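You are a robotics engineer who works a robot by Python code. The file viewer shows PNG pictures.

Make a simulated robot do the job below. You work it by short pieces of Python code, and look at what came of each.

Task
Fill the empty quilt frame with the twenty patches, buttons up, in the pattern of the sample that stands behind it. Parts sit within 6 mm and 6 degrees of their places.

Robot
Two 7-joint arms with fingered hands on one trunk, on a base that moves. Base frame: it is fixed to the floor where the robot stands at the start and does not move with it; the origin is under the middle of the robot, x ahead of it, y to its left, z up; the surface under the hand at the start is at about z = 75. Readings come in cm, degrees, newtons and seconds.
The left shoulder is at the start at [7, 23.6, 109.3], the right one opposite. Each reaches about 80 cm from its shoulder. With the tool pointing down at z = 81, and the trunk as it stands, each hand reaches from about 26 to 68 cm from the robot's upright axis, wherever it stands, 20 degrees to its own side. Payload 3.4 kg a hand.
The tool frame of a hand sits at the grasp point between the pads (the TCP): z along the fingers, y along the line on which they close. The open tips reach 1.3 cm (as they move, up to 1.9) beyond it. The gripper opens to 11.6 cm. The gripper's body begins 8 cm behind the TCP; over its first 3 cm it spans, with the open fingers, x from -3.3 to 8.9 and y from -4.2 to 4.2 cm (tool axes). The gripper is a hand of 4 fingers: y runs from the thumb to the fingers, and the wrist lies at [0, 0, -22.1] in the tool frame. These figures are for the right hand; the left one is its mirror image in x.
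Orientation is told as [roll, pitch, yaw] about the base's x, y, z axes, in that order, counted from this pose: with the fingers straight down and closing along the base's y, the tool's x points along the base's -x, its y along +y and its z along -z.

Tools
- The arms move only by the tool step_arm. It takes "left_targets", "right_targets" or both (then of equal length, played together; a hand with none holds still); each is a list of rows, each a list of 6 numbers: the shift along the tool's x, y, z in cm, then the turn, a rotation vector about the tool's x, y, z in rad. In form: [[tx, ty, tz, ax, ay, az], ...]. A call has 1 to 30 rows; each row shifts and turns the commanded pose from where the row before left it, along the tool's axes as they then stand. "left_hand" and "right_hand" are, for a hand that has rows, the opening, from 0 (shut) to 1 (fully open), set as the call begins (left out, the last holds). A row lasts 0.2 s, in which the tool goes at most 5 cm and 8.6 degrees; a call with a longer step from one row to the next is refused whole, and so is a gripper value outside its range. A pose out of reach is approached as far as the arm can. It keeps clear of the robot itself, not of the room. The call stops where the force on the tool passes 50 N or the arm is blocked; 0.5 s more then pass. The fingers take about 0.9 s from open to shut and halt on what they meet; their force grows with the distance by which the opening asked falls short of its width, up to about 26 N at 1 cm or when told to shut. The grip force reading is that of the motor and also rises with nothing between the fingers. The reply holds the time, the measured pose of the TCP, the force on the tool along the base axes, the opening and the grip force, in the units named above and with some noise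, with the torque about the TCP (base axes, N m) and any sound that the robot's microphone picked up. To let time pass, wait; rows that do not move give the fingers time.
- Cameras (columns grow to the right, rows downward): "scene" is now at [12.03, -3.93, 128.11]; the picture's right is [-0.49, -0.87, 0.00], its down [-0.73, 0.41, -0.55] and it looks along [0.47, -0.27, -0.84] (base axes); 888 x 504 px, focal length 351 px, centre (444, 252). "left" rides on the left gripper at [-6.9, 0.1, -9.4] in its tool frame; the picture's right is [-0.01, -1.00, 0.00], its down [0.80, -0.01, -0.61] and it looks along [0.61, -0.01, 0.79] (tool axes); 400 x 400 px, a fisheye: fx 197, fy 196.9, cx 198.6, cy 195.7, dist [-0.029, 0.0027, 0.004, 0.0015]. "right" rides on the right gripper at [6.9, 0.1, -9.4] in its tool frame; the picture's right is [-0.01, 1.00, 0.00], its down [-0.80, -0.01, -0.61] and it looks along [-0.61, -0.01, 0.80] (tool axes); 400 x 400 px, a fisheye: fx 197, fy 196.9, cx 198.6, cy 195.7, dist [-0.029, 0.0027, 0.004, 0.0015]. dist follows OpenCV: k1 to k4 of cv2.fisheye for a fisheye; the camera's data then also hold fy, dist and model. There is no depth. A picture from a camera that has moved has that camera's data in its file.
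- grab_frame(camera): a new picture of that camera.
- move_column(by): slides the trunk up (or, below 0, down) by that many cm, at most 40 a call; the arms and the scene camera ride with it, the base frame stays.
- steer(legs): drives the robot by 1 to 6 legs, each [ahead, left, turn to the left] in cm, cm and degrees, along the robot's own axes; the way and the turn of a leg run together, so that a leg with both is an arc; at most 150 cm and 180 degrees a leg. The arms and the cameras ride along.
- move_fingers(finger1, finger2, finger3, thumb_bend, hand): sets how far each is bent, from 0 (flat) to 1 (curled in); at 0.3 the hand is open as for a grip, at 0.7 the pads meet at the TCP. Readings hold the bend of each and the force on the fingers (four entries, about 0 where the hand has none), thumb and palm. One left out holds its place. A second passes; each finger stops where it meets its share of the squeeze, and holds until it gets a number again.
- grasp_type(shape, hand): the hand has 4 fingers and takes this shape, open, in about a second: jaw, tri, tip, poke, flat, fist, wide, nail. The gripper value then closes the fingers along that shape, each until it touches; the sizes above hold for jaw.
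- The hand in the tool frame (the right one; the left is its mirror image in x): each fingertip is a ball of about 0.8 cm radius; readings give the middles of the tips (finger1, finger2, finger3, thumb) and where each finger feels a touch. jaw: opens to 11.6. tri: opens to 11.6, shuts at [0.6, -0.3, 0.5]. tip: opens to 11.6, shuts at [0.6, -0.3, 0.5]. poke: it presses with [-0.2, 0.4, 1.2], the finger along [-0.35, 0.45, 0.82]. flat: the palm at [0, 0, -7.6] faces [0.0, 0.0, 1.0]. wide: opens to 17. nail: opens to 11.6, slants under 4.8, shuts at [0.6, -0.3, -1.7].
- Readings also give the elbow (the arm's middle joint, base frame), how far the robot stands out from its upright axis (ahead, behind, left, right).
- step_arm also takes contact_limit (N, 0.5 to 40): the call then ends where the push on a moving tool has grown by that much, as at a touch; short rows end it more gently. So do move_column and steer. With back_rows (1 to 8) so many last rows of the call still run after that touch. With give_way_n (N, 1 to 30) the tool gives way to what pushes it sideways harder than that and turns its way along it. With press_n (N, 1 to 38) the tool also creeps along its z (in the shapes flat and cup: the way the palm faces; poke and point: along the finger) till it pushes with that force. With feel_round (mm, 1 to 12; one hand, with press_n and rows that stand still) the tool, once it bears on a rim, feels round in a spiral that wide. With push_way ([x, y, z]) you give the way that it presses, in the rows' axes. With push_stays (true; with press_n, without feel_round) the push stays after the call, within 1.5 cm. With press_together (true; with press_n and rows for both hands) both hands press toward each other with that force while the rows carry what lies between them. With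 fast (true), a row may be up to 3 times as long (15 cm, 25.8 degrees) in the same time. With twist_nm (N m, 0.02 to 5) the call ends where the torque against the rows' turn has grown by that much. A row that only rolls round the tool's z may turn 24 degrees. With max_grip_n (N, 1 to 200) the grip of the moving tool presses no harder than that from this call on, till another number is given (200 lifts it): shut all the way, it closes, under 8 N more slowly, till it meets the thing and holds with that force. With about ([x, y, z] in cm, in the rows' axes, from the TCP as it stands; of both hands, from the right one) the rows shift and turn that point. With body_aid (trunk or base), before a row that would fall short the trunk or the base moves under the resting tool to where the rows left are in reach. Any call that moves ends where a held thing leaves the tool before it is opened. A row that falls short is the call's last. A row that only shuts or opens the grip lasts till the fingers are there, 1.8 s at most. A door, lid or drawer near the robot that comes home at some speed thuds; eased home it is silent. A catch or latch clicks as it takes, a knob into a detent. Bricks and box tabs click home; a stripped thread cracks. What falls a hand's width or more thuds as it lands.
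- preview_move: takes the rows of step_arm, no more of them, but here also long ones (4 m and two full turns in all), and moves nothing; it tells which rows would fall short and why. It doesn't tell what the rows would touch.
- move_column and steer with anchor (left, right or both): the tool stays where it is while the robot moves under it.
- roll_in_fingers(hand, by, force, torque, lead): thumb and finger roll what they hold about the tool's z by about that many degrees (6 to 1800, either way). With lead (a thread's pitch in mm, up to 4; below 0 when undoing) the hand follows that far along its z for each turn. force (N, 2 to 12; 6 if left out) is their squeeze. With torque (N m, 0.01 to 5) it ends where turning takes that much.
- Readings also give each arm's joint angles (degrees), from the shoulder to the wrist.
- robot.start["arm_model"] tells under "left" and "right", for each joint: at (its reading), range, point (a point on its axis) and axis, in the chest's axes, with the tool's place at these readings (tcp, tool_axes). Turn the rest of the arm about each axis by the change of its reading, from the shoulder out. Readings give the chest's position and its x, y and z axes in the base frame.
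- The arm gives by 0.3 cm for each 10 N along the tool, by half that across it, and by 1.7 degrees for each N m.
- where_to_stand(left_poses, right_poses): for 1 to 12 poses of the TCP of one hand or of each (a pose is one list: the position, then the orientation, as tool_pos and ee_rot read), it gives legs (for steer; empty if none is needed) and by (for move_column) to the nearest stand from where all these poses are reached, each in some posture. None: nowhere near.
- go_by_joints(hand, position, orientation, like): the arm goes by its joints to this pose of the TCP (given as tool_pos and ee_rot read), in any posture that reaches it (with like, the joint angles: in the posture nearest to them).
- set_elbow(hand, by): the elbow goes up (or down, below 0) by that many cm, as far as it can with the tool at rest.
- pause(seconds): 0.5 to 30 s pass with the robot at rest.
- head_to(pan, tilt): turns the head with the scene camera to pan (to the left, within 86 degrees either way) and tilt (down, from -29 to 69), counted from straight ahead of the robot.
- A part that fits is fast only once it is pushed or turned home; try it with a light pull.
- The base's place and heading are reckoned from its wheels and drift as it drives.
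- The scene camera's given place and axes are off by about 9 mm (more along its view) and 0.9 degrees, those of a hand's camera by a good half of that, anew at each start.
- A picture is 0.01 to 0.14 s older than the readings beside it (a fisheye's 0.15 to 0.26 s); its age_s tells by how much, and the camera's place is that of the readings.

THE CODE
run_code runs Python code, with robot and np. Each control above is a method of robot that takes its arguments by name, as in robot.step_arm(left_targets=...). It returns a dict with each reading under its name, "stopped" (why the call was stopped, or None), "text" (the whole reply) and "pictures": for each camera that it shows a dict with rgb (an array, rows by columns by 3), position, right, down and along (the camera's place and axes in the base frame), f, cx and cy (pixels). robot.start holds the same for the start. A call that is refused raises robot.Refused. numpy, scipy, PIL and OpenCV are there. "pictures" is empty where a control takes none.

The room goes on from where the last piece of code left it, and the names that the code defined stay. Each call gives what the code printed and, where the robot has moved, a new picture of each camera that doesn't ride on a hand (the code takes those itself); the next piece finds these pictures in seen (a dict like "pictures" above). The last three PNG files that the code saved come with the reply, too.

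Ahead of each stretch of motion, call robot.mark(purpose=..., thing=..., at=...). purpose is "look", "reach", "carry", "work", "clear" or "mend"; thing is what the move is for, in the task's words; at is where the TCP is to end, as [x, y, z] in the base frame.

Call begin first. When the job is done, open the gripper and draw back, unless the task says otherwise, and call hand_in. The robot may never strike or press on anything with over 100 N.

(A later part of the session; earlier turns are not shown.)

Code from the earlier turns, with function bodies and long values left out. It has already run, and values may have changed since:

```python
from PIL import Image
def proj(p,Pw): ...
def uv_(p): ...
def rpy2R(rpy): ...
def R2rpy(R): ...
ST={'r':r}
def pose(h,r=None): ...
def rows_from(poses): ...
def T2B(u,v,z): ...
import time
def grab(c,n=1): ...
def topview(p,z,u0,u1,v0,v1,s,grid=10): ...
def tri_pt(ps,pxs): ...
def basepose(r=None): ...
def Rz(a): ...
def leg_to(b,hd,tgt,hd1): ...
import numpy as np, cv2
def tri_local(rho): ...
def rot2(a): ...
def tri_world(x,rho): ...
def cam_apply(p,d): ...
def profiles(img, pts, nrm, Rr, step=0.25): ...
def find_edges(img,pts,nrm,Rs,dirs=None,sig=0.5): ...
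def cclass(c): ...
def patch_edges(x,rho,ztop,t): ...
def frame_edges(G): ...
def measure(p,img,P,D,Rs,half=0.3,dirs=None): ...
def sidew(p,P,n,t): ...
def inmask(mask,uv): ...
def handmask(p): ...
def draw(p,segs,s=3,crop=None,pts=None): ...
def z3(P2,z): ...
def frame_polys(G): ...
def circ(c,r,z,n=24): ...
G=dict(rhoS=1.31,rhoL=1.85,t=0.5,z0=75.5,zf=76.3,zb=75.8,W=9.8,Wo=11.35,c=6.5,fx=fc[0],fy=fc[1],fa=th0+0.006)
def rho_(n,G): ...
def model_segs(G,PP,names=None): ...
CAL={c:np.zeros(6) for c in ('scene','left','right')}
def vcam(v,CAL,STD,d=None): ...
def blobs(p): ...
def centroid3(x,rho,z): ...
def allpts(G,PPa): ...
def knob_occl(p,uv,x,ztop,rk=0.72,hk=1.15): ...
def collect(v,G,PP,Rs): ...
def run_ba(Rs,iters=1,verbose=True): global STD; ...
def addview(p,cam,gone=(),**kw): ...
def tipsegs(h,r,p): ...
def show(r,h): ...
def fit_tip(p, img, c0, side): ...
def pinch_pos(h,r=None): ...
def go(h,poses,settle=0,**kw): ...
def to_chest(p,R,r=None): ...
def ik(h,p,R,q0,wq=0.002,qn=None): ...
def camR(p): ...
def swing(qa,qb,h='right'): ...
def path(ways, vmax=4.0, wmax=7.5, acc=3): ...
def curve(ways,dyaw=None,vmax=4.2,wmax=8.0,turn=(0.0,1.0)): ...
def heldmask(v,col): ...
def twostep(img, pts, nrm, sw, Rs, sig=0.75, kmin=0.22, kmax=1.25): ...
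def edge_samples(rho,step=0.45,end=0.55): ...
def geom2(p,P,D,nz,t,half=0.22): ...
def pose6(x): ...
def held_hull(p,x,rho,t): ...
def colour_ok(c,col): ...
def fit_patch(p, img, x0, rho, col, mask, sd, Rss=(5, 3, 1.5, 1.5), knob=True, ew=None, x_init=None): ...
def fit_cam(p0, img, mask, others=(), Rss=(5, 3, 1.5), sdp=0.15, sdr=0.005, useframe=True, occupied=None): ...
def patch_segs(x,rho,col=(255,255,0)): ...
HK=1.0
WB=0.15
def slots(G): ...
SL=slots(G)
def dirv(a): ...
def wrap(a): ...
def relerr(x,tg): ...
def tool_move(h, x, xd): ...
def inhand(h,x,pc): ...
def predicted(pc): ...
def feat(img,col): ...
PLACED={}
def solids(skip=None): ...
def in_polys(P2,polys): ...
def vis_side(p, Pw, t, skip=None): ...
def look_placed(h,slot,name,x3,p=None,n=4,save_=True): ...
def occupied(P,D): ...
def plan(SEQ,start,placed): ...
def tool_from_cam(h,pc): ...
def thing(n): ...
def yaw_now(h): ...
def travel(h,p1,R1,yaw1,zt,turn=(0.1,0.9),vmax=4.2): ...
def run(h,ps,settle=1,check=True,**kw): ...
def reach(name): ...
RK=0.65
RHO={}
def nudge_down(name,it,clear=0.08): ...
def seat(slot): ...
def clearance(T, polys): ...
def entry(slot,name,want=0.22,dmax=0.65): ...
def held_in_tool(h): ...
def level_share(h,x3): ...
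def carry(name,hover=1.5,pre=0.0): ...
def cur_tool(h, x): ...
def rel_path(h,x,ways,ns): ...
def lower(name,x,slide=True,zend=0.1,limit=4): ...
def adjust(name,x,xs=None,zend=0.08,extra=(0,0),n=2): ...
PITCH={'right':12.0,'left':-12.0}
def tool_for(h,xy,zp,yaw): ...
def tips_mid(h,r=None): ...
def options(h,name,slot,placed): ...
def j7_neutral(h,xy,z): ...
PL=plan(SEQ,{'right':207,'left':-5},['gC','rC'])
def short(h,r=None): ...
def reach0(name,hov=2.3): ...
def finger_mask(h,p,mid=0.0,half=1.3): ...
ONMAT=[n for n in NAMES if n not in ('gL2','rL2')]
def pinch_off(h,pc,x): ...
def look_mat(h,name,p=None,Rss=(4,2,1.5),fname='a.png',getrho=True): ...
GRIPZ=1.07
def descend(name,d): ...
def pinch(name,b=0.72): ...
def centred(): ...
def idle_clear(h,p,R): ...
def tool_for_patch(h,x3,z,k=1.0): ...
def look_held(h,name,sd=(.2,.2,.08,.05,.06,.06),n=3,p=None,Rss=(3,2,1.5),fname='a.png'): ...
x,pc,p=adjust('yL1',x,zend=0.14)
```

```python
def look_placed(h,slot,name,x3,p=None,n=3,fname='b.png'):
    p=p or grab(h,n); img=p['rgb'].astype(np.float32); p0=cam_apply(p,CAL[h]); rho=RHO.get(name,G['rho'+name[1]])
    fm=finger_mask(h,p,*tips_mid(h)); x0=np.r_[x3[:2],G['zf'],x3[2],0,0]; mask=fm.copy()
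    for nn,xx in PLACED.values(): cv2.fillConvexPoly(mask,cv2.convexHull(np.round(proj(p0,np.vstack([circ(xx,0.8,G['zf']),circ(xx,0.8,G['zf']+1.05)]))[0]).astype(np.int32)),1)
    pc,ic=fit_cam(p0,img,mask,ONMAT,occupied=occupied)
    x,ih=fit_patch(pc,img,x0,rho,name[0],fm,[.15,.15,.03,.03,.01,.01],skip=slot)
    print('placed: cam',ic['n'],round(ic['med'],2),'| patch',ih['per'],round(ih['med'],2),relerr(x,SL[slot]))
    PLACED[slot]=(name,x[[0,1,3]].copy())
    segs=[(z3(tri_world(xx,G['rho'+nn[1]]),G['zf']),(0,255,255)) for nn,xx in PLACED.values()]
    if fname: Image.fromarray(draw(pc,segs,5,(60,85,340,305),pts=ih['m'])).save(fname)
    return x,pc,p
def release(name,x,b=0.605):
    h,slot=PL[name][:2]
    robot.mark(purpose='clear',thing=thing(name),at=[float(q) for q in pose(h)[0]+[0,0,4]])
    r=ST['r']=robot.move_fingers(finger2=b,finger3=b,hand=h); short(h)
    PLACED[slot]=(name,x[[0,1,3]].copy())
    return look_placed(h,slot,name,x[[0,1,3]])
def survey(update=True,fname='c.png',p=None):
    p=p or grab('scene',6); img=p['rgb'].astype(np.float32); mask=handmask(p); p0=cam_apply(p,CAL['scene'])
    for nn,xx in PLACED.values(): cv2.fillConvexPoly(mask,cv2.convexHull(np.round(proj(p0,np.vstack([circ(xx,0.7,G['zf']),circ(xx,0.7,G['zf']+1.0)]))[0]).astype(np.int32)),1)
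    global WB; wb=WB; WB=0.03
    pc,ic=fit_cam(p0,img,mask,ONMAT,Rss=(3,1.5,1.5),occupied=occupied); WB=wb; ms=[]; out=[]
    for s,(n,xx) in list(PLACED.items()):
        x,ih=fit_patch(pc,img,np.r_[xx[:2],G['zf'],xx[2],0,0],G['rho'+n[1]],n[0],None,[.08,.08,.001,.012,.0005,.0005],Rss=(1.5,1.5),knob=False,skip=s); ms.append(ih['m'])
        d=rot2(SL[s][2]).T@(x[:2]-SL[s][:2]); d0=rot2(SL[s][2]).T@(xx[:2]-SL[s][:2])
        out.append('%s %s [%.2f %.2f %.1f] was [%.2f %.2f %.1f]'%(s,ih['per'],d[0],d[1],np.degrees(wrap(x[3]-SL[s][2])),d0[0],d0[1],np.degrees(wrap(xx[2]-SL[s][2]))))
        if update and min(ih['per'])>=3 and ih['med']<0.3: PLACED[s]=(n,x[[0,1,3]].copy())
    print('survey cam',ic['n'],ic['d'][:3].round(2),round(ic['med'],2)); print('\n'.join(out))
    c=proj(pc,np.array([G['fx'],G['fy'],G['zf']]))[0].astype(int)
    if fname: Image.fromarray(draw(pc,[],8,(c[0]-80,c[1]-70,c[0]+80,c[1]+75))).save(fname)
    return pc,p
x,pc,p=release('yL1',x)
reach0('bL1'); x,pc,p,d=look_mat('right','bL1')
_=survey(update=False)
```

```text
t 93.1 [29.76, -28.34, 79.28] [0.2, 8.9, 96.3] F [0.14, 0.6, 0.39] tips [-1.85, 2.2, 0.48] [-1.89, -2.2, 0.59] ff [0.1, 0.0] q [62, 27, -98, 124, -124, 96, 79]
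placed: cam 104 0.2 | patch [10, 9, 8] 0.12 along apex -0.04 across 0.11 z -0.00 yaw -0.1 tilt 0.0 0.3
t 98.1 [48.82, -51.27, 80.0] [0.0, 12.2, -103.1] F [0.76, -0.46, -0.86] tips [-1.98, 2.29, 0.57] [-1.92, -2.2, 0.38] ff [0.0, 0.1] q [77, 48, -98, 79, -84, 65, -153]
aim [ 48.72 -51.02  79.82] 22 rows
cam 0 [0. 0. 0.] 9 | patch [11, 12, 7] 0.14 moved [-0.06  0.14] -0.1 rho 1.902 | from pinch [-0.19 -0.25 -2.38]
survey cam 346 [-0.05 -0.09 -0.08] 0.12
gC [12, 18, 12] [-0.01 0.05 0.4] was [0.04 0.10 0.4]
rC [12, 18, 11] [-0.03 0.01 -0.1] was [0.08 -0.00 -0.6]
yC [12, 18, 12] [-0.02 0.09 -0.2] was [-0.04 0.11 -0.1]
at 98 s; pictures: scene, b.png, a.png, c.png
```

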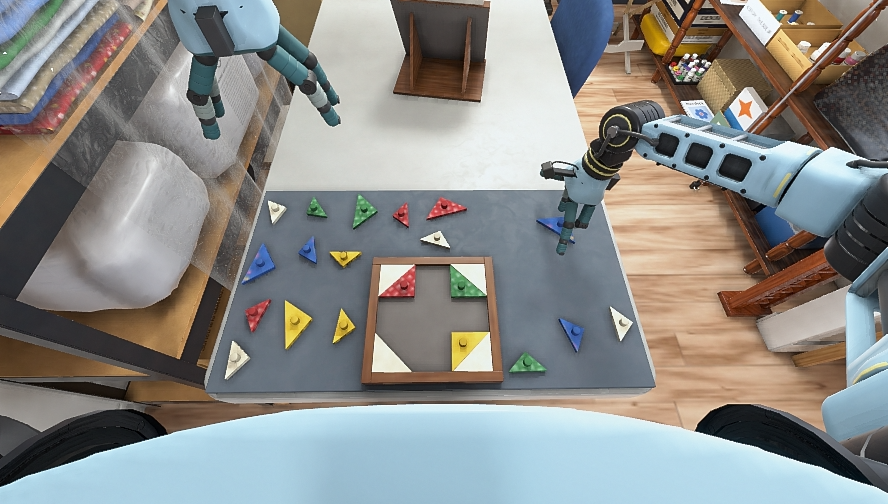

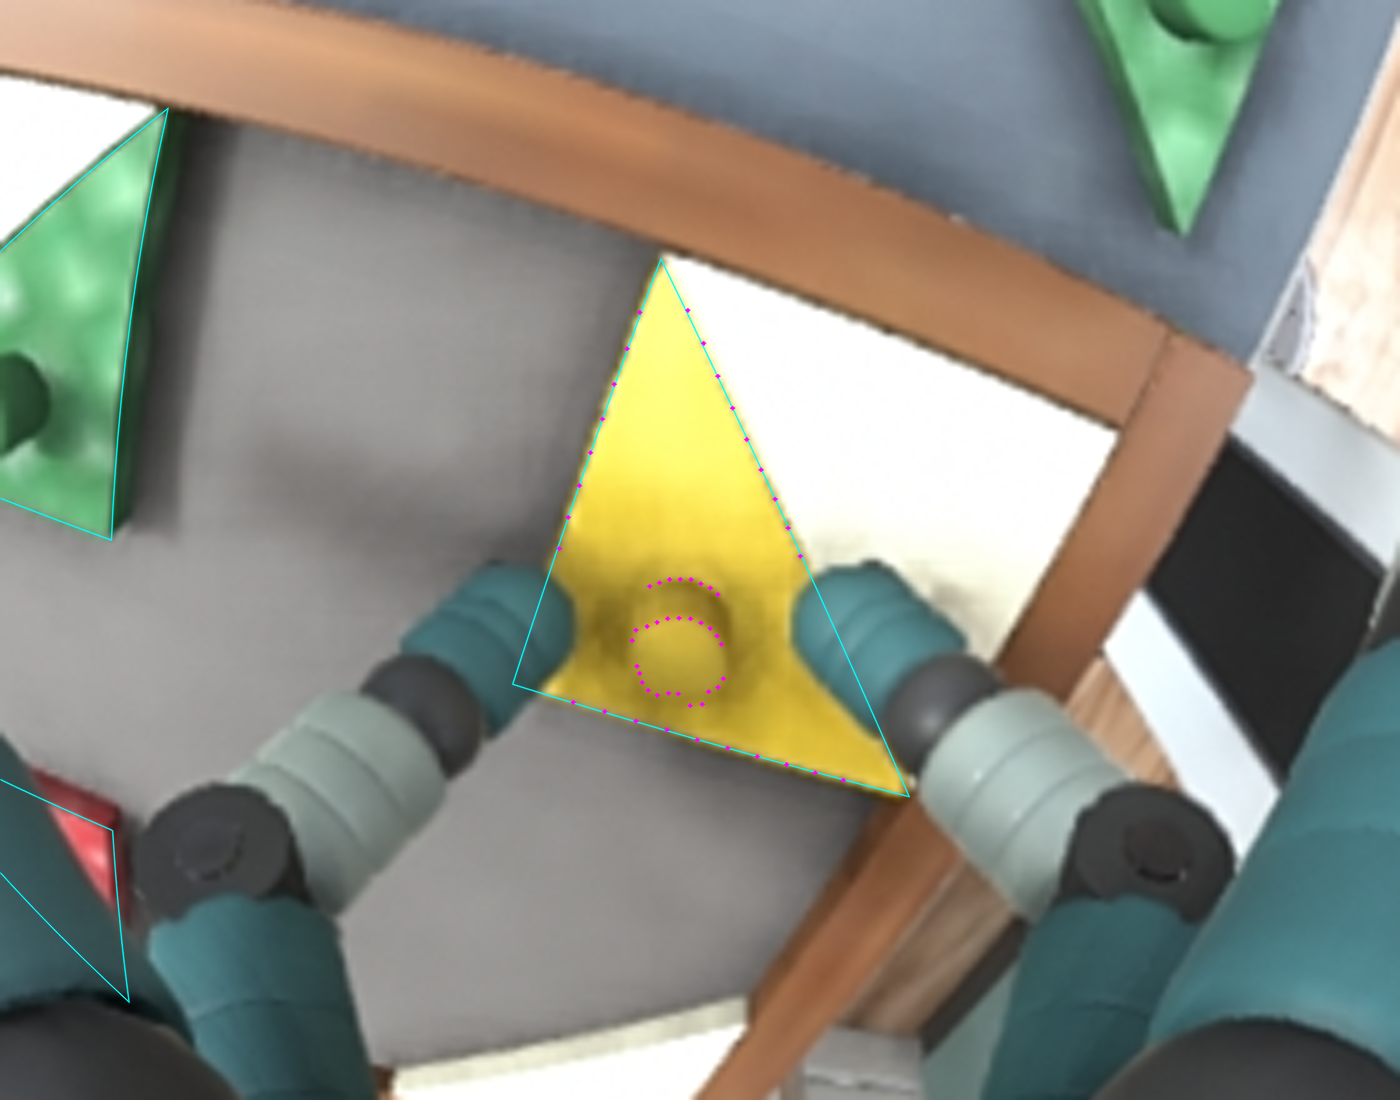

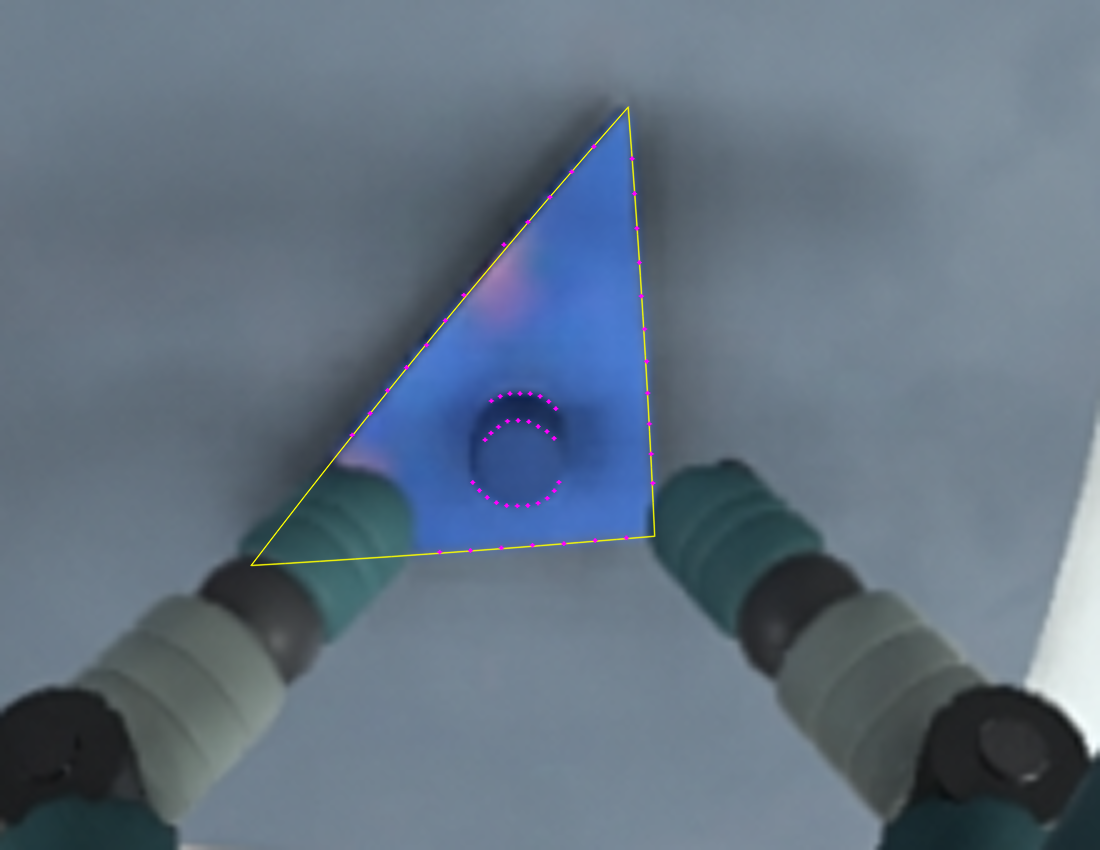

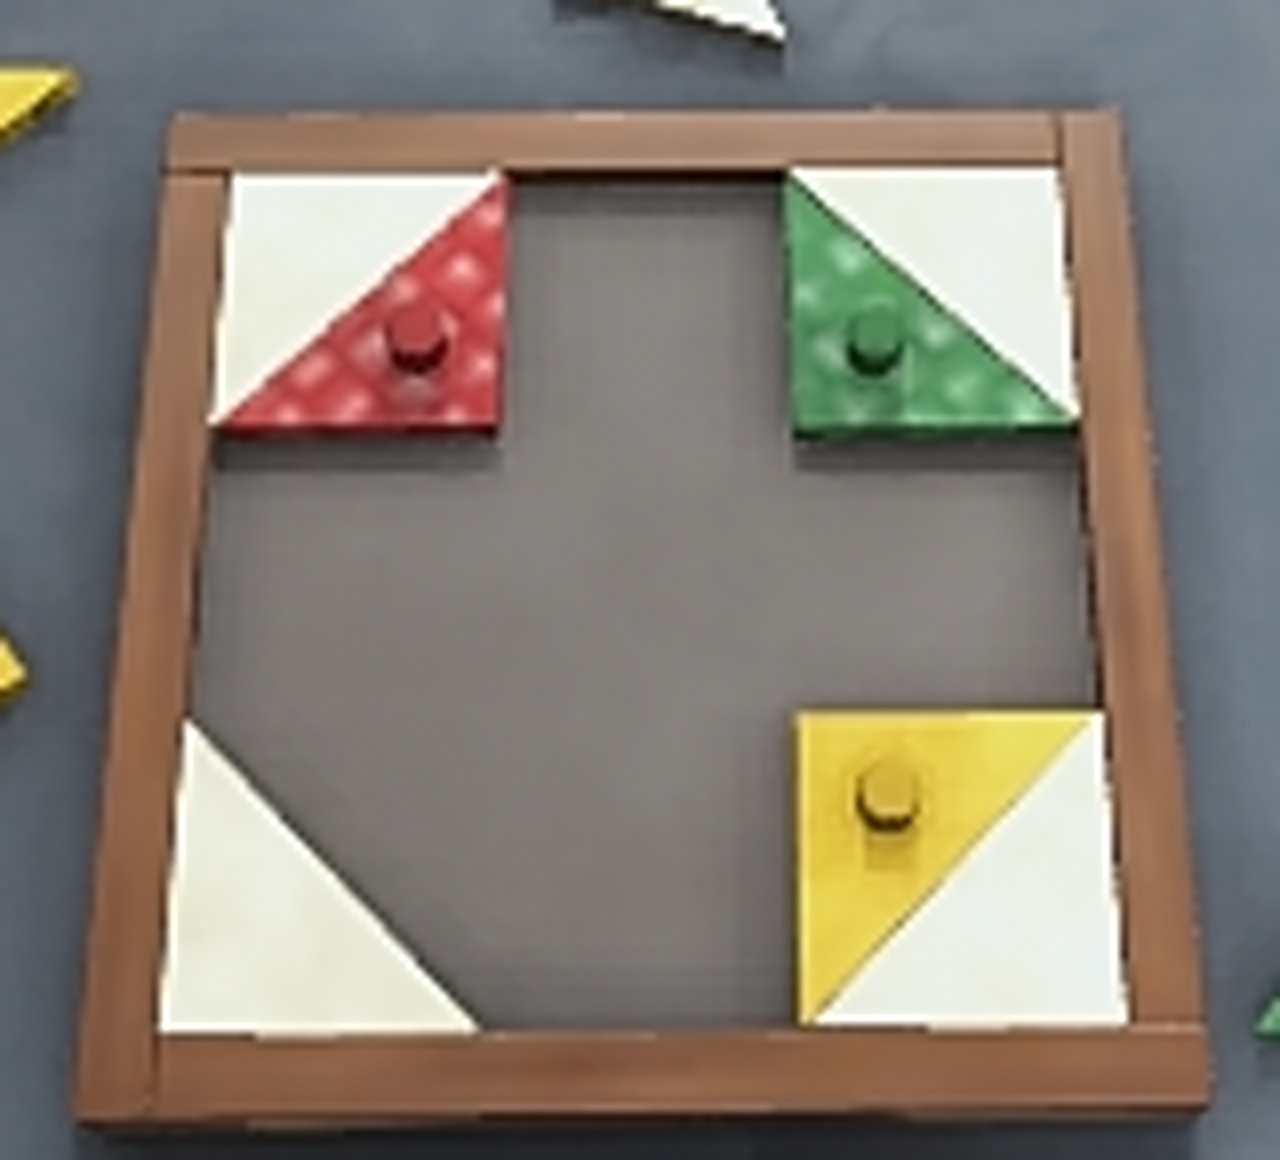

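```python
_=survey(update=True,fname=None,p=_[1])
def centred(): it=ST['it']; return ST['fitok'] and abs(it[0])<0.2 and abs(it[1])<0.3 and -0.2<it[2]+GRIPZ<0.1
def take(name,d):
    h=PL[name][0]
    assert ST['fitok'] and np.linalg.norm(d[:2])<0.7
    x,pc,p,d=descend(name,d)
    if not centred():
        assert ST['fitok']; x,pc,p,d=descend(name,d); assert centred()
    x,pc,p,d=pinch(name); ff=ST['r'][h+'_finger forces']
    assert min(ff[1:3])>1.8 and ST['fitok']
    return carry(name)
def put(name,x,zend=0.2):
    h,slot=PL[name][:2]
    assert ST['fitok'] and np.linalg.norm(x[:2]-ST['entry'][:2])<0.7 and np.abs(np.degrees(x[4:6])).max()<12
    return lower(name,x,zend=zend)
x,pc,p=take('bL1',d)
x,pc,p=put('bL1',x)
```

```text
survey cam 346 [-0.05 -0.09 -0.08] 0.12
gC [12, 18, 12] [-0.01 0.05 0.4] was [0.04 0.10 0.4]
rC [12, 18, 11] [-0.03 0.01 -0.1] was [0.08 -0.00 -0.6]
yC [12, 18, 12] [-0.02 0.09 -0.2] was [-0.04 0.11 -0.1]
t 99.3 [48.5, -50.87, 78.54] [0.0, 12.1, -103.1] F [0.6, 0.4, 0.1] tips [-1.98, 2.29, 0.57] [-1.92, -2.2, 0.38] ff [0.0, 0.1] q [76, 47, -98, 79, -85, 63, -152]
cam 0 [0. 0. 0.] 9 | patch [8, 9, 8] 0.18 moved [-0.14 -0.05] -0.3 rho 1.902 | from pinch [ 0.13 -0.04 -1.11]
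t 100.8 [48.52, -50.86, 78.59] [0.0, 12.1, -103.1] F [0.17, -0.03, 0.49] tips [-1.84, 1.01, 0.45] [-1.92, -1.57, 0.53] ff [2.8, 3.9] q [76, 47, -98, 78, -85, 64, -152]
cam 0 [0. 0. 0.] 9 | patch [8, 9, 6] 0.35 moved [-0.23 -0.02] -0.4 rho 1.902 | from pinch [ 0.22  0.05 -1.14]
t 103.9 [33.03, -14.1, 80.83] [-0.2, 12.1, -108.0] F [0.31, 0.52, -0.59] tips [-1.89, 0.79, 0.33] [-1.92, -1.77, 0.61] ff [2.6, 2.6] q [75, 11, -106, 113, -115, 68, -69]
aim [ 33.06 -14.26  80.95] 12 rows; entry offset [ 0.03 -0.19] clear 0.23 level 1
cam 87 [ 0.01 -0.01  0.16] [ 0.05 -0.04 -0.13] 0.14 | patch [7, 10, 5] 0.15 sd [0.02 0.02 0.05] [0.3 1.3 1.4] slip [-0.05  0.14  0.19] [-3.8  5.8 -4.5]
along apex -0.11 across 0.03 z 1.61 yaw -3.4 tilt 5.8 -4.4 in tool [-2.18 -0.32  1.41]
t 105.7 [33.05, -14.4, 79.35] [-7.8, 10.8, -106.3] F [0.24, 0.03, -0.19] tips [-1.89, 0.79, 0.33] [-1.92, -1.77, 0.61] ff [2.9, 2.4] q [73, 11, -104, 106, -106, 66, -81]
cam 82 [ 0.06 -0.12  0.1 ] [0.15 0.06 0.  ] 0.16 | patch [7, 12, 5] 0.14 sd [0.02 0.02 0.03] [0.3 0.9 1.1] slip [-0.02 -0.06 -0.07] [ 0.   0.5 -2.1]
along apex -0.01 across -0.13 z 0.11 yaw -0.2 tilt 0.4 -1.9 | from seat: along apex 0.05 across -0.13 z 0.11 yaw -0.2 tilt 0.4 -1.9 level 1
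at 106 s; pictures: scene, a.png
```

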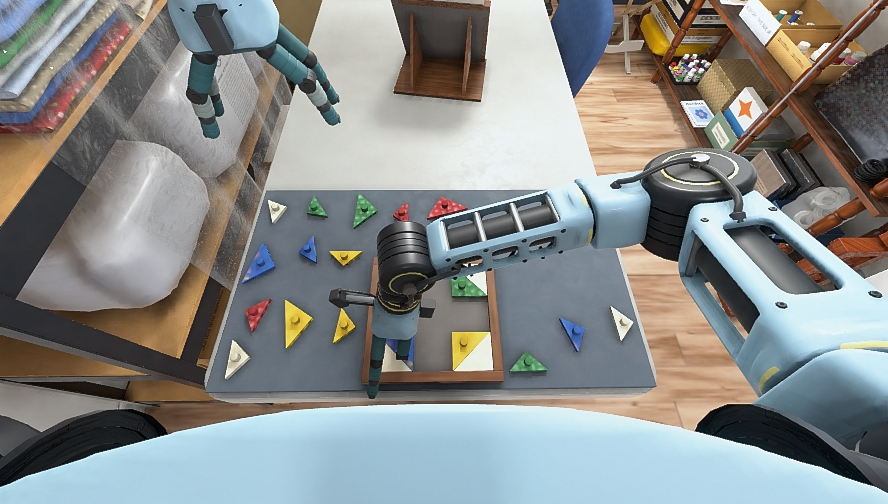

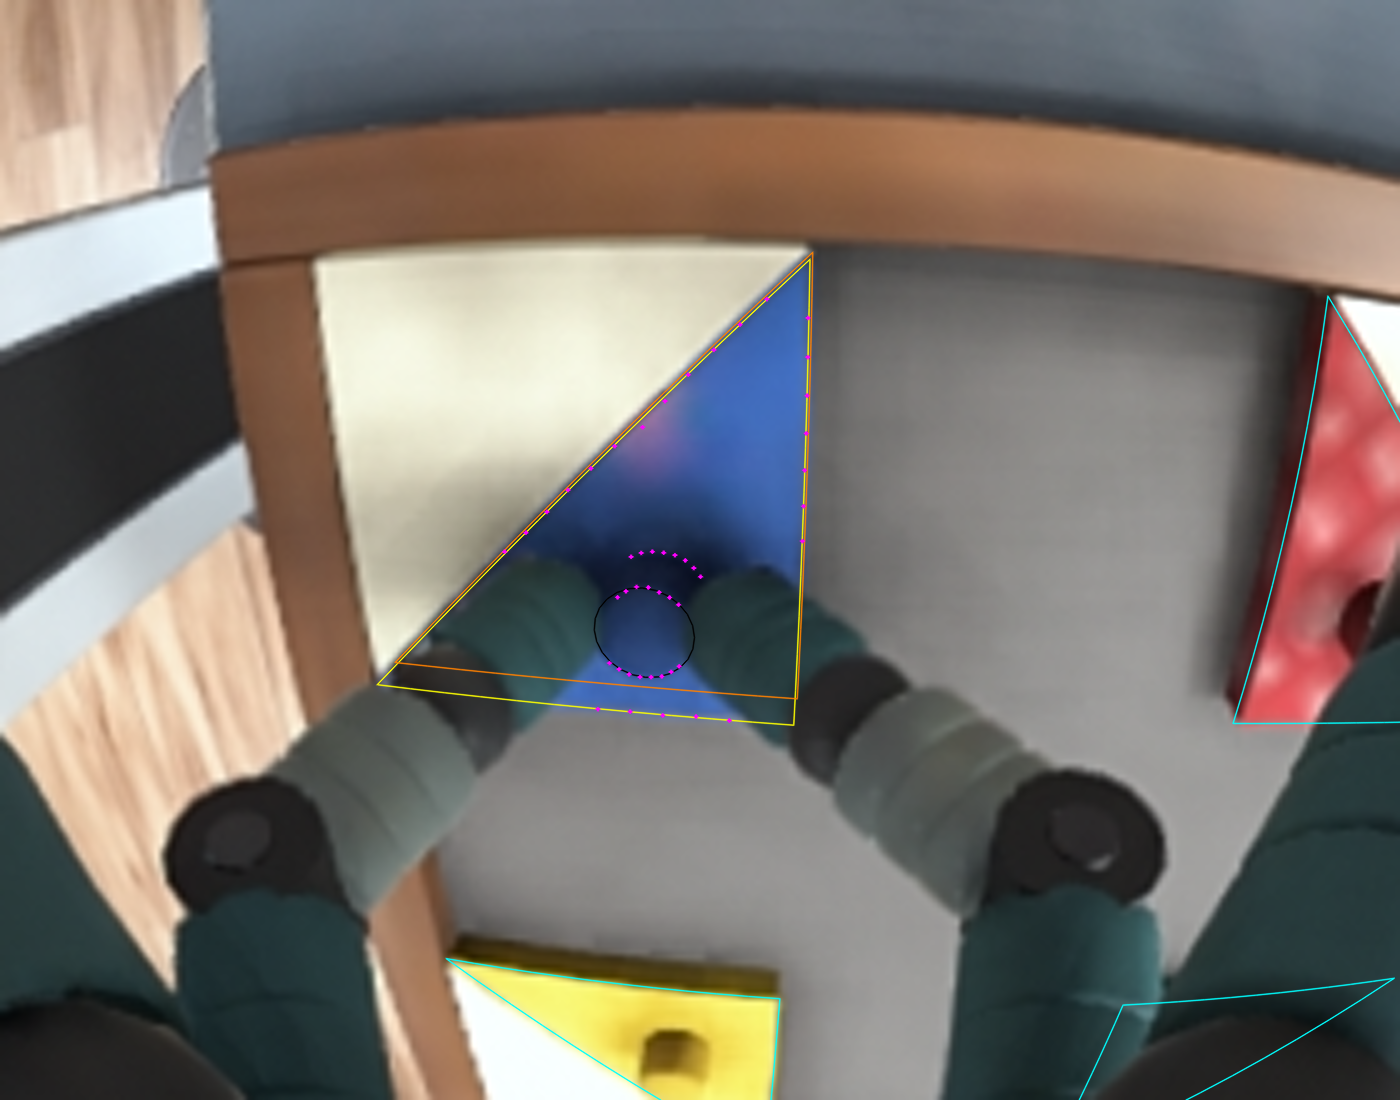

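```python
x,pc,p=adjust('bL1',x,zend=0.06)
def off_seat(name,x):
    slot=PL[name][1]; rho=G['rho'+name[1]]; A=tri_world(x[[0,1,3]],rho); B=tri_world(seat(slot),rho)
    e=np.roll(B,-1,0)-B; n=np.stack([e[:,1],-e[:,0]],1)/np.linalg.norm(e,axis=1)[:,None]
    return max(((A-B[k])@n[k]).max() for k in range(3))
print(off_seat('bL1',x))
if off_seat('bL1',x)<0.12 and x[2]-G['zf']<0.25:
    x,pc,p=release('bL1',x)
    reach0('wS4'); x,pc,p,d=look_mat('right','wS4')
    _=survey()
```

```text
t 106.6 [32.98, -14.27, 79.44] [-7.8, 10.8, -106.3] F [0.07, -2.57, 0.93] tips [-1.89, 0.79, 0.33] [-1.92, -1.77, 0.61] ff [3.9, 2.6] q [73, 10, -104, 106, -105, 66, -81]
cam 74 [ 0.01 -0.    0.17] [ 0.09  0.03 -0.04] 0.17 | patch [7, 12, 5] 0.16 sd [0.02 0.02 0.04] [0.3 1.1 1.2] slip [-0.   -0.05  0.  ] [-0.   0.8 -0.4]
along apex -0.04 across -0.09 z 0.08 yaw -0.1 tilt 1.1 -2.4 | from seat: along apex 0.02 across -0.09 z 0.08 yaw -0.1 tilt 1.1 -2.4
0.07828214676063085
t 108.1 [33.04, -14.17, 79.37] [-7.8, 10.8, -106.3] F [-0.03, -0.52, -0.04] tips [-1.89, 2.28, 0.49] [-1.93, -2.29, 0.58] ff [0.0, 0.0] q [73, 10, -104, 106, -105, 66, -81]
placed: cam 89 0.14 | patch [10, 10, 7] 0.2 along apex -0.04 across -0.09 z -0.01 yaw -0.0 tilt 0.5 0.3
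t 111.7 [26.34, -52.99, 79.73] [0.1, 12.0, -101.9] F [0.28, -0.16, -0.5] tips [-1.89, 2.28, 0.49] [-1.93, -2.29, 0.58] ff [0.0, 0.0] q [80, 92, -112, 127, -99, 58, -148]
aim [ 26.26 -52.97  79.82] 12 rows
cam 13 [0.09 0.03 0.08] 0.05 | patch [8, 12, 8] 0.19 moved [-0.01  0.01] 0.1 rho 1.361 | from pinch [ 0.04 -0.1  -2.26]
survey cam 330 [-0.07  0.   -0.13] 0.1
gC [12, 18, 12] [-0.00 0.06 0.5] was [-0.01 0.05 0.4]
rC [12, 18, 12] [-0.03 0.02 0.1] was [-0.03 0.01 -0.1]
yC [12, 18, 12] [-0.05 0.11 -0.6] was [-0.02 0.09 -0.2]
bC [12, 15, 11] [-0.01 -0.08 0.0] was [-0.04 -0.09 -0.0]
at 112 s; pictures: scene, b.png, a.png, c.png
```

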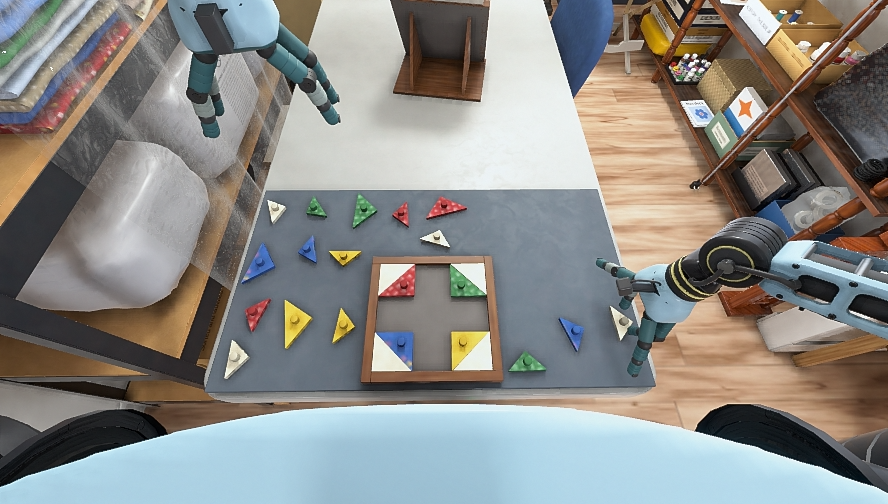

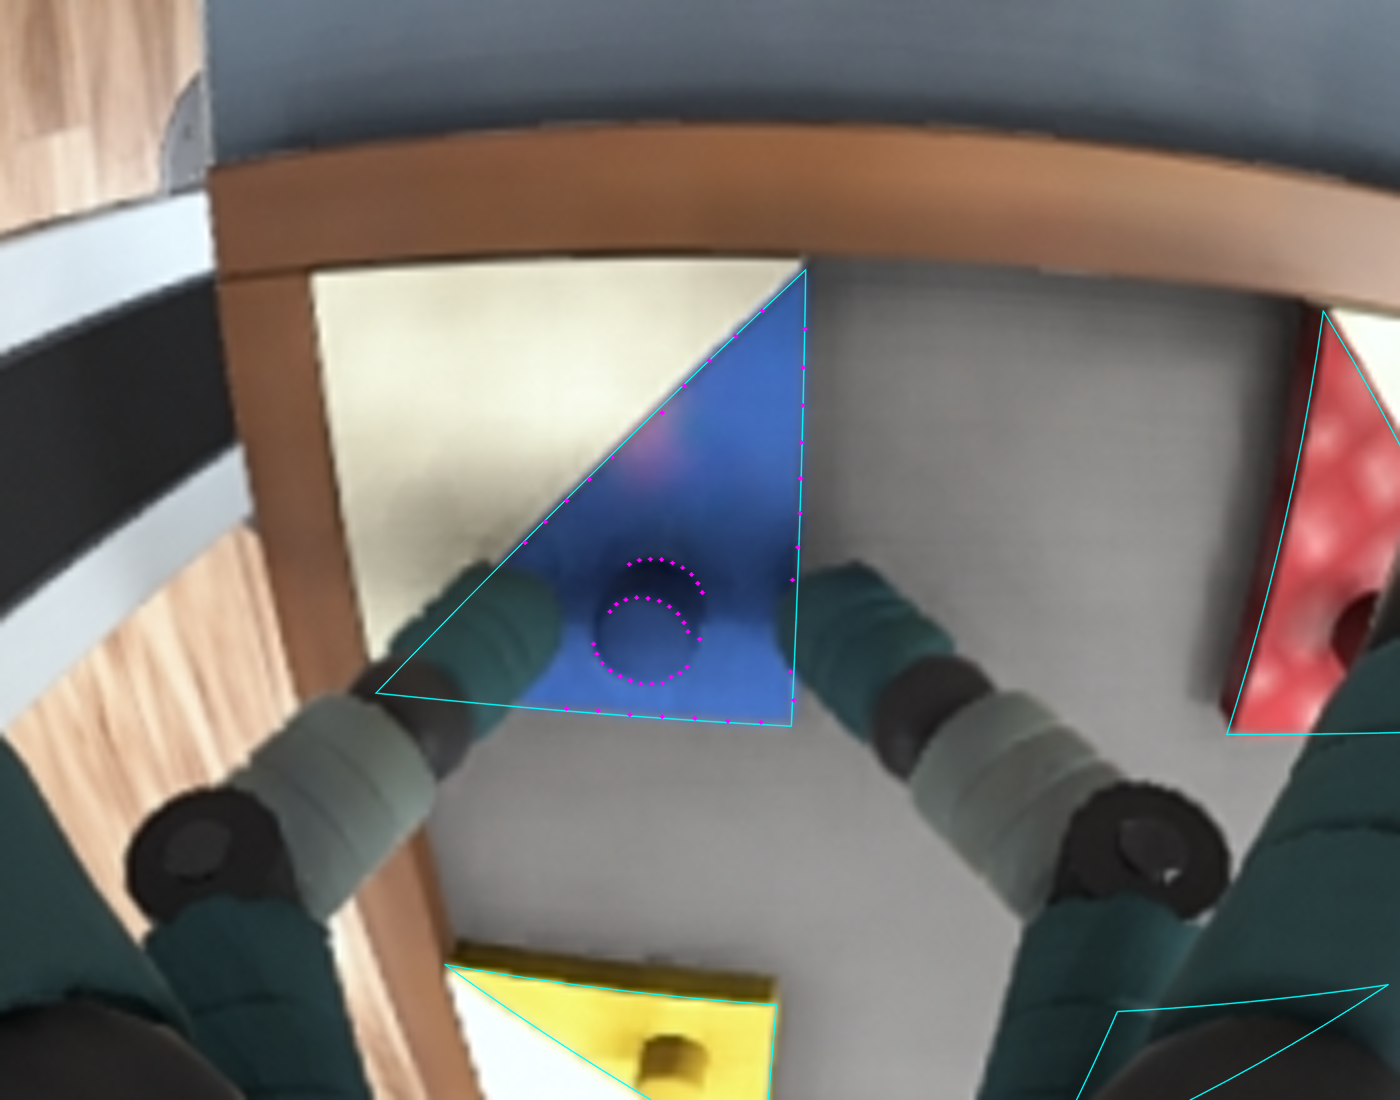

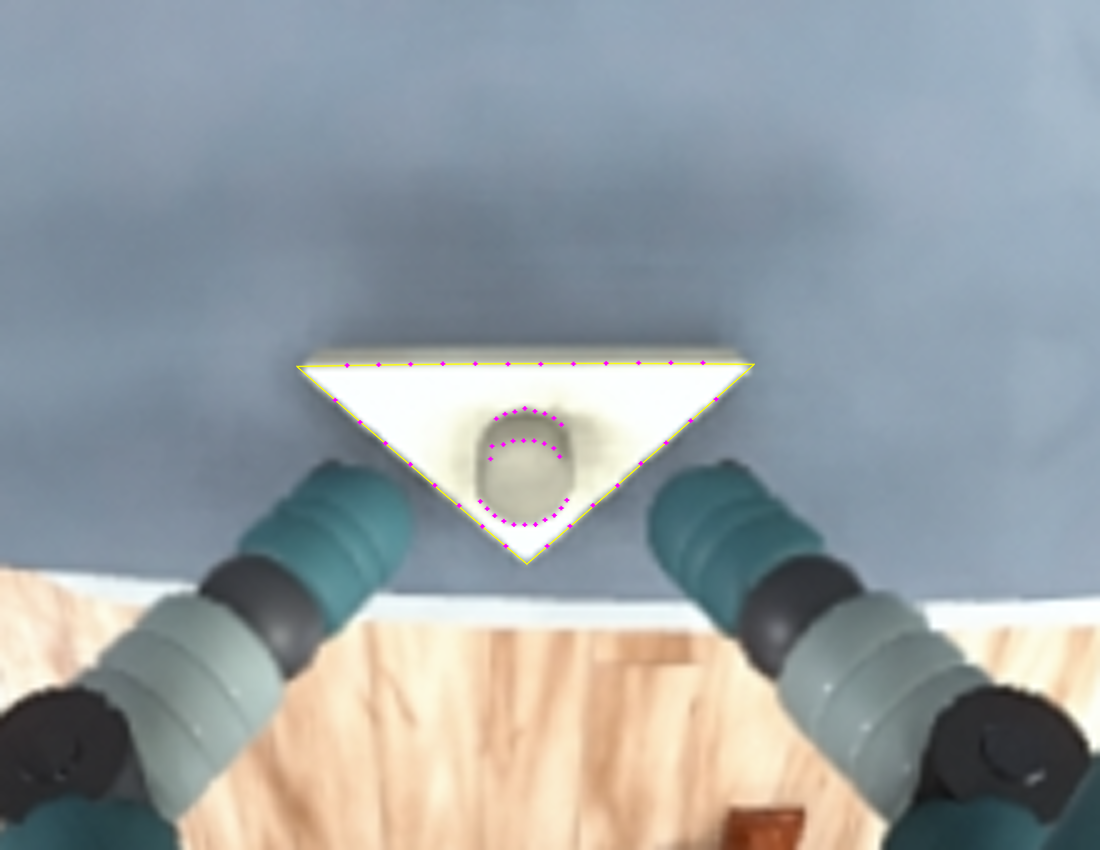

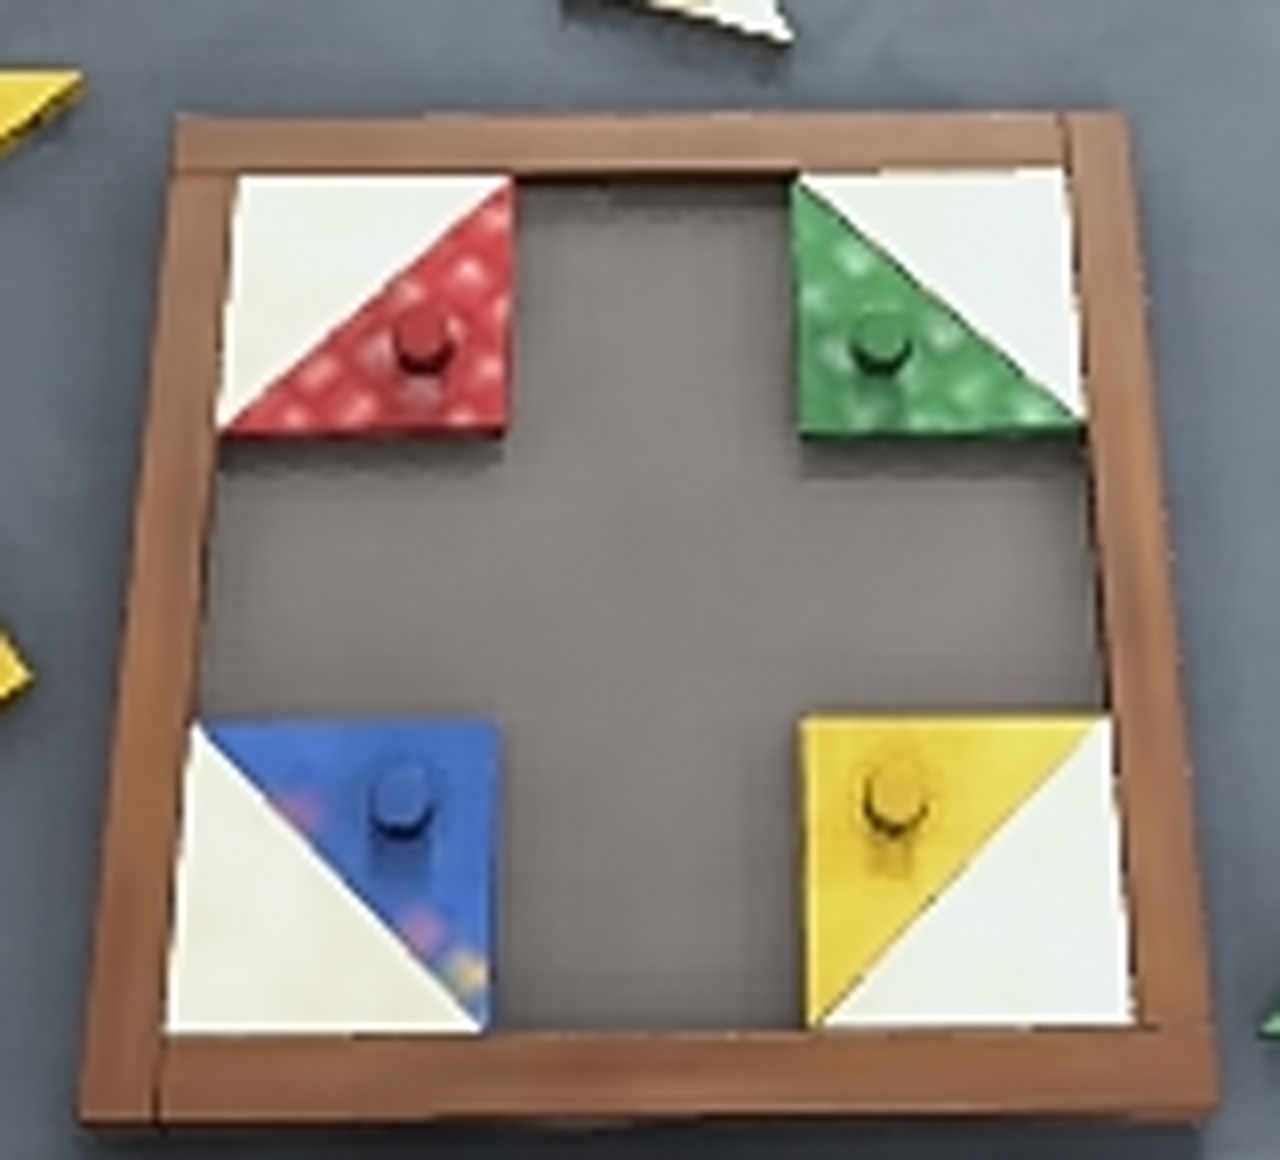

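```python
def entry(slot,name,want=0.2,dmax=1.5):
    h,_,y0,y1,_=PL[name]; sg=-np.sign(y1-y0) or 1
    tg=seat(slot); polys=solids(slot); rho=G['rho'+name[1]]; polys=[q for q in polys if clearance(tri_world(tg,rho),[q])<2.0]; best=None
    for dy in (0,sg*5,-sg*5,sg*10,-sg*10,sg*14,-sg*14,sg*18):
        pen=0.002*abs(dy)+(0.006 if dy*sg<0 else 0)
        if best and best[0]>want-pen: continue
        for rad in np.arange(0,dmax+0.01,0.06):
            if best and best[0]>want-pen-0.05*rad: break
            for a in np.radians(np.arange(0,360,6)):
                x=tg+np.r_[rad*dirv(a),np.radians(dy)]; c=clearance(tri_world(x,rho),polys); sc=min(c,want)-0.05*rad-pen
                if best is None or sc>best[0]: best=(sc,x,c)
    return best[1],best[2]
def pinch(name,b=0.692):
    h=PL[name][0]
    r=ST['r']=robot.move_fingers(finger2=b,finger3=b,hand=h); short(h)
    return look_mat(h,name,Rss=(5,3,1.5),getrho=False)
def lower(name,x,slide=True,zend=0.2,limit=4):
    h,slot=PL[name][:2]; xe=ST['entry']; xs=seat(slot); k=min(level_share(h,xe),level_share(h,xs)); zf=G['zf']
    ways=[tool_for_patch(h,xe,zf+0.95,k),tool_for_patch(h,xe,zf+zend+0.06,k)]; ns=[2,2]
    if slide: ways+=[tool_for_patch(h,xs,zf+zend-0.04,k)]; ns+=[2+int(np.linalg.norm(xe[:2]-xs[:2])/0.4)]
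    ps=rel_path(h,x,ways,ns)
    r=run(h,ps,settle=2,check=False,contact_limit=limit); short(h)
    x,pc,p=look_held(h,name); print(relerr(x,SL[slot]),'| from seat:',relerr(x,xs),'level',k,'off',round(off_seat(name,x),2))
    return x,pc,p
t0=time.time(); xe,c=entry('wT','wS4'); print(rot2(SL['wT'][2]).T@(xe-SL['wT'])[:2],np.degrees(xe[2]-SL['wT'][2]),c,time.time()-t0)
x,pc,p=take('wS4',d)
```

```text
[ 1.03499184 -0.32556698] -13.999999999999995 0.19662303060280806 9.75718879699707
t 112.9 [26.28, -52.94, 78.39] [0.1, 12.0, -101.9] F [-0.5, -0.9, 1.0] tips [-1.89, 2.28, 0.49] [-1.93, -2.29, 0.58] ff [0.1, 0.0] q [79, 90, -113, 125, -100, 55, -148]
cam 13 [0.01 0.06 0.09] 0.04 | patch [5, 12, 3] 0.22 moved [ 0.   -0.04] -0.0 rho 1.361 | from pinch [ 0.2  -0.13 -1.04]
t 114.2 [26.37, -52.94, 78.72] [0.2, 11.8, -101.9] F [-0.58, -0.73, 3.99] tips [-1.91, 1.7, 0.66] [-1.89, -2.14, 0.68] ff [3.3, 4.5] q [79, 90, -113, 125, -100, 56, -148]
cam 13 [0.17 0.05 0.08] 0.06 | patch [4, 12, 3] 0.25 moved [0.01 0.03] -0.1 rho 1.361 | from pinch [ 0.13  0.11 -1.16]
STOPPED stopped in row 3 (right hand): the held thing left the tool; the commanded pose is now the measured one
t 115.2 [26.49, -52.72, 80.27] [0.0, 12.3, -103.3] F [-0.2, -0.7, 0.2] tips [-1.84, 1.57, 0.67] [-1.86, -1.8, 0.68] ff [0.0, 0.0] q [79, 92, -110, 128, -99, 58, -146]
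aim [ 44.91 -24.72  80.96] 15 rows; entry offset [-0.92  0.57] clear 0.2 level 1
Traceback (most recent call last):
  File "code68", line 27, in <module>
    x,pc,p=take('wS4',d)
           ~~~~^^^^^^^^^
  File "code66", line 12, in take
    return carry(name)
  File "code55", line 29, in carry
    if r['stopped']: ST['yaw_'+h]=yaw_now(h); raise RuntimeError('stopped')
                                              ^^^^^^^^^^^^^^^^^^^^^^^^^^^^^
RuntimeError: stopped
at 115 s; pictures: scene, a.png
```

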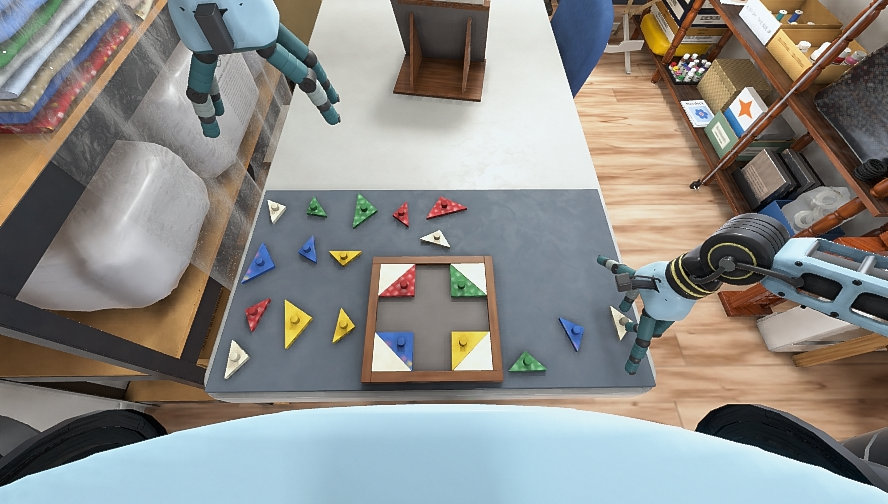

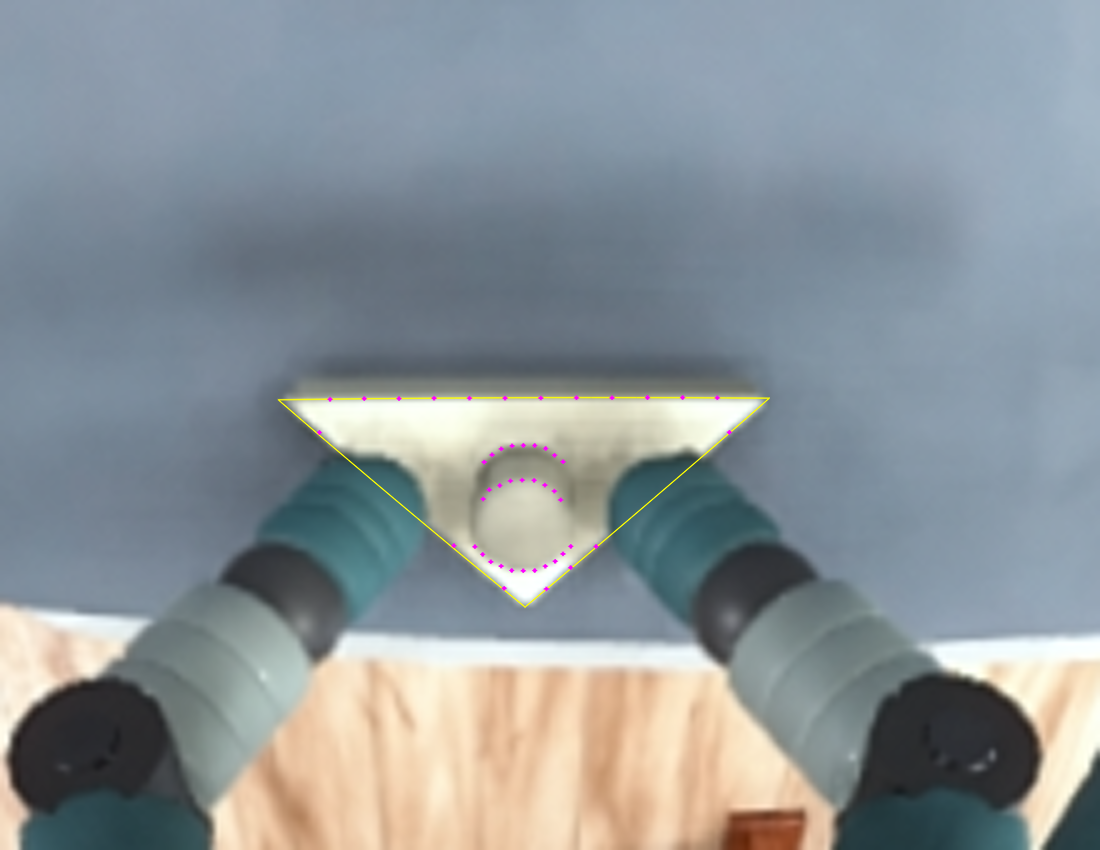

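```python
GRIPZ=1.17
def centred(): it=ST['it']; return ST['fitok'] and abs(it[0])<0.22 and abs(it[1])<0.3 and -0.13<it[2]+GRIPZ<0.07
def gripped(h):
    r=ST['r']; f=r[h+'_fingertips']; ff=r[h+'_finger forces']
    return f[1][1]-f[2][1]<2.75 and min(ff[1:3])>1.5 and r[h+'_mean force'][2]<2.0
def take(name,d):
    h=PL[name][0]
    assert ST['fitok'] and np.linalg.norm(d[:2])<0.7
    x,pc,p,d=descend(name,d)
    if not centred():
        assert ST['fitok']; x,pc,p,d=descend(name,d); assert centred()
    x,pc,p,d=pinch(name)
    assert gripped(h) and ST['fitok']
    return carry(name)
robot.mark(purpose='mend',thing='small white patch',at=[26.3,-52.95,78.55])
r=ST['r']=robot.move_fingers(finger2=0.61,finger3=0.61,hand='right'); short('right')
x,pc,p,d=look_mat('right','wS4',getrho=False)
x,pc,p=take('wS4',d)
```

```text
t 116.2 [26.26, -52.76, 80.23] [0.1, 12.2, -103.2] F [-0.05, -0.25, 0.0] tips [-1.91, 2.18, 0.5] [-1.89, -2.13, 0.54] ff [0.0, 0.0] q [79, 92, -110, 128, -99, 58, -146]
cam 13 [0.1  0.07 0.05] 0.04 | patch [8, 12, 7] 0.16 moved [-0.01  0.  ] -0.1 rho 1.361 | from pinch [ 0.3  -0.12 -2.74]
t 117.4 [26.14, -53.07, 78.85] [0.1, 12.2, -103.2] F [-0.3, 0.3, 0.4] tips [-1.91, 2.18, 0.5] [-1.89, -2.13, 0.54] ff [0.1, 0.0] q [77, 91, -111, 126, -100, 56, -147]
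cam 13 [0.07 0.15 0.01] 0.12 | patch [6, 12, 5] 0.24 moved [0.03 0.09] 0.1 rho 1.361 | from pinch [-0.07  0.02 -1.35]
t 117.9 [26.17, -52.99, 78.56] [0.1, 12.2, -103.2] F [-0.2, -0.3, 0.0] tips [-1.91, 2.18, 0.5] [-1.89, -2.13, 0.54] ff [0.0, 0.1] q [77, 90, -111, 126, -100, 55, -147]
cam 13 [ 0.05  0.02 -0.02] 0.04 | patch [5, 12, 3] 0.23 moved [-0.   -0.04] -0.1 rho 1.361 | from pinch [ 0.04  0.05 -1.13]
t 119.3 [26.08, -52.94, 78.7] [0.1, 12.0, -103.2] F [-0.04, -0.4, 1.76] tips [-1.94, 1.55, 0.61] [-1.92, -1.23, 0.47] ff [4.0, 3.7] q [77, 90, -111, 126, -101, 55, -146]
cam 13 [ 0.12 -0.08  0.02] 0.14 | patch [4, 12, 3] 0.25 moved [ 0.   -0.03] -0.0 rho 1.361 | from pinch [ 0.04 -0.06 -1.14]
Traceback (most recent call last):
  File "code69", line 19, in <module>
    x,pc,p=take('wS4',d)
           ~~~~^^^^^^^^^
  File "code69", line 14, in take
    assert gripped(h) and ST['fitok']
           ^^^^^^^^^^^^^^^^^^^^^^^^^^
AssertionError
at 119 s; pictures: scene, a.png
```

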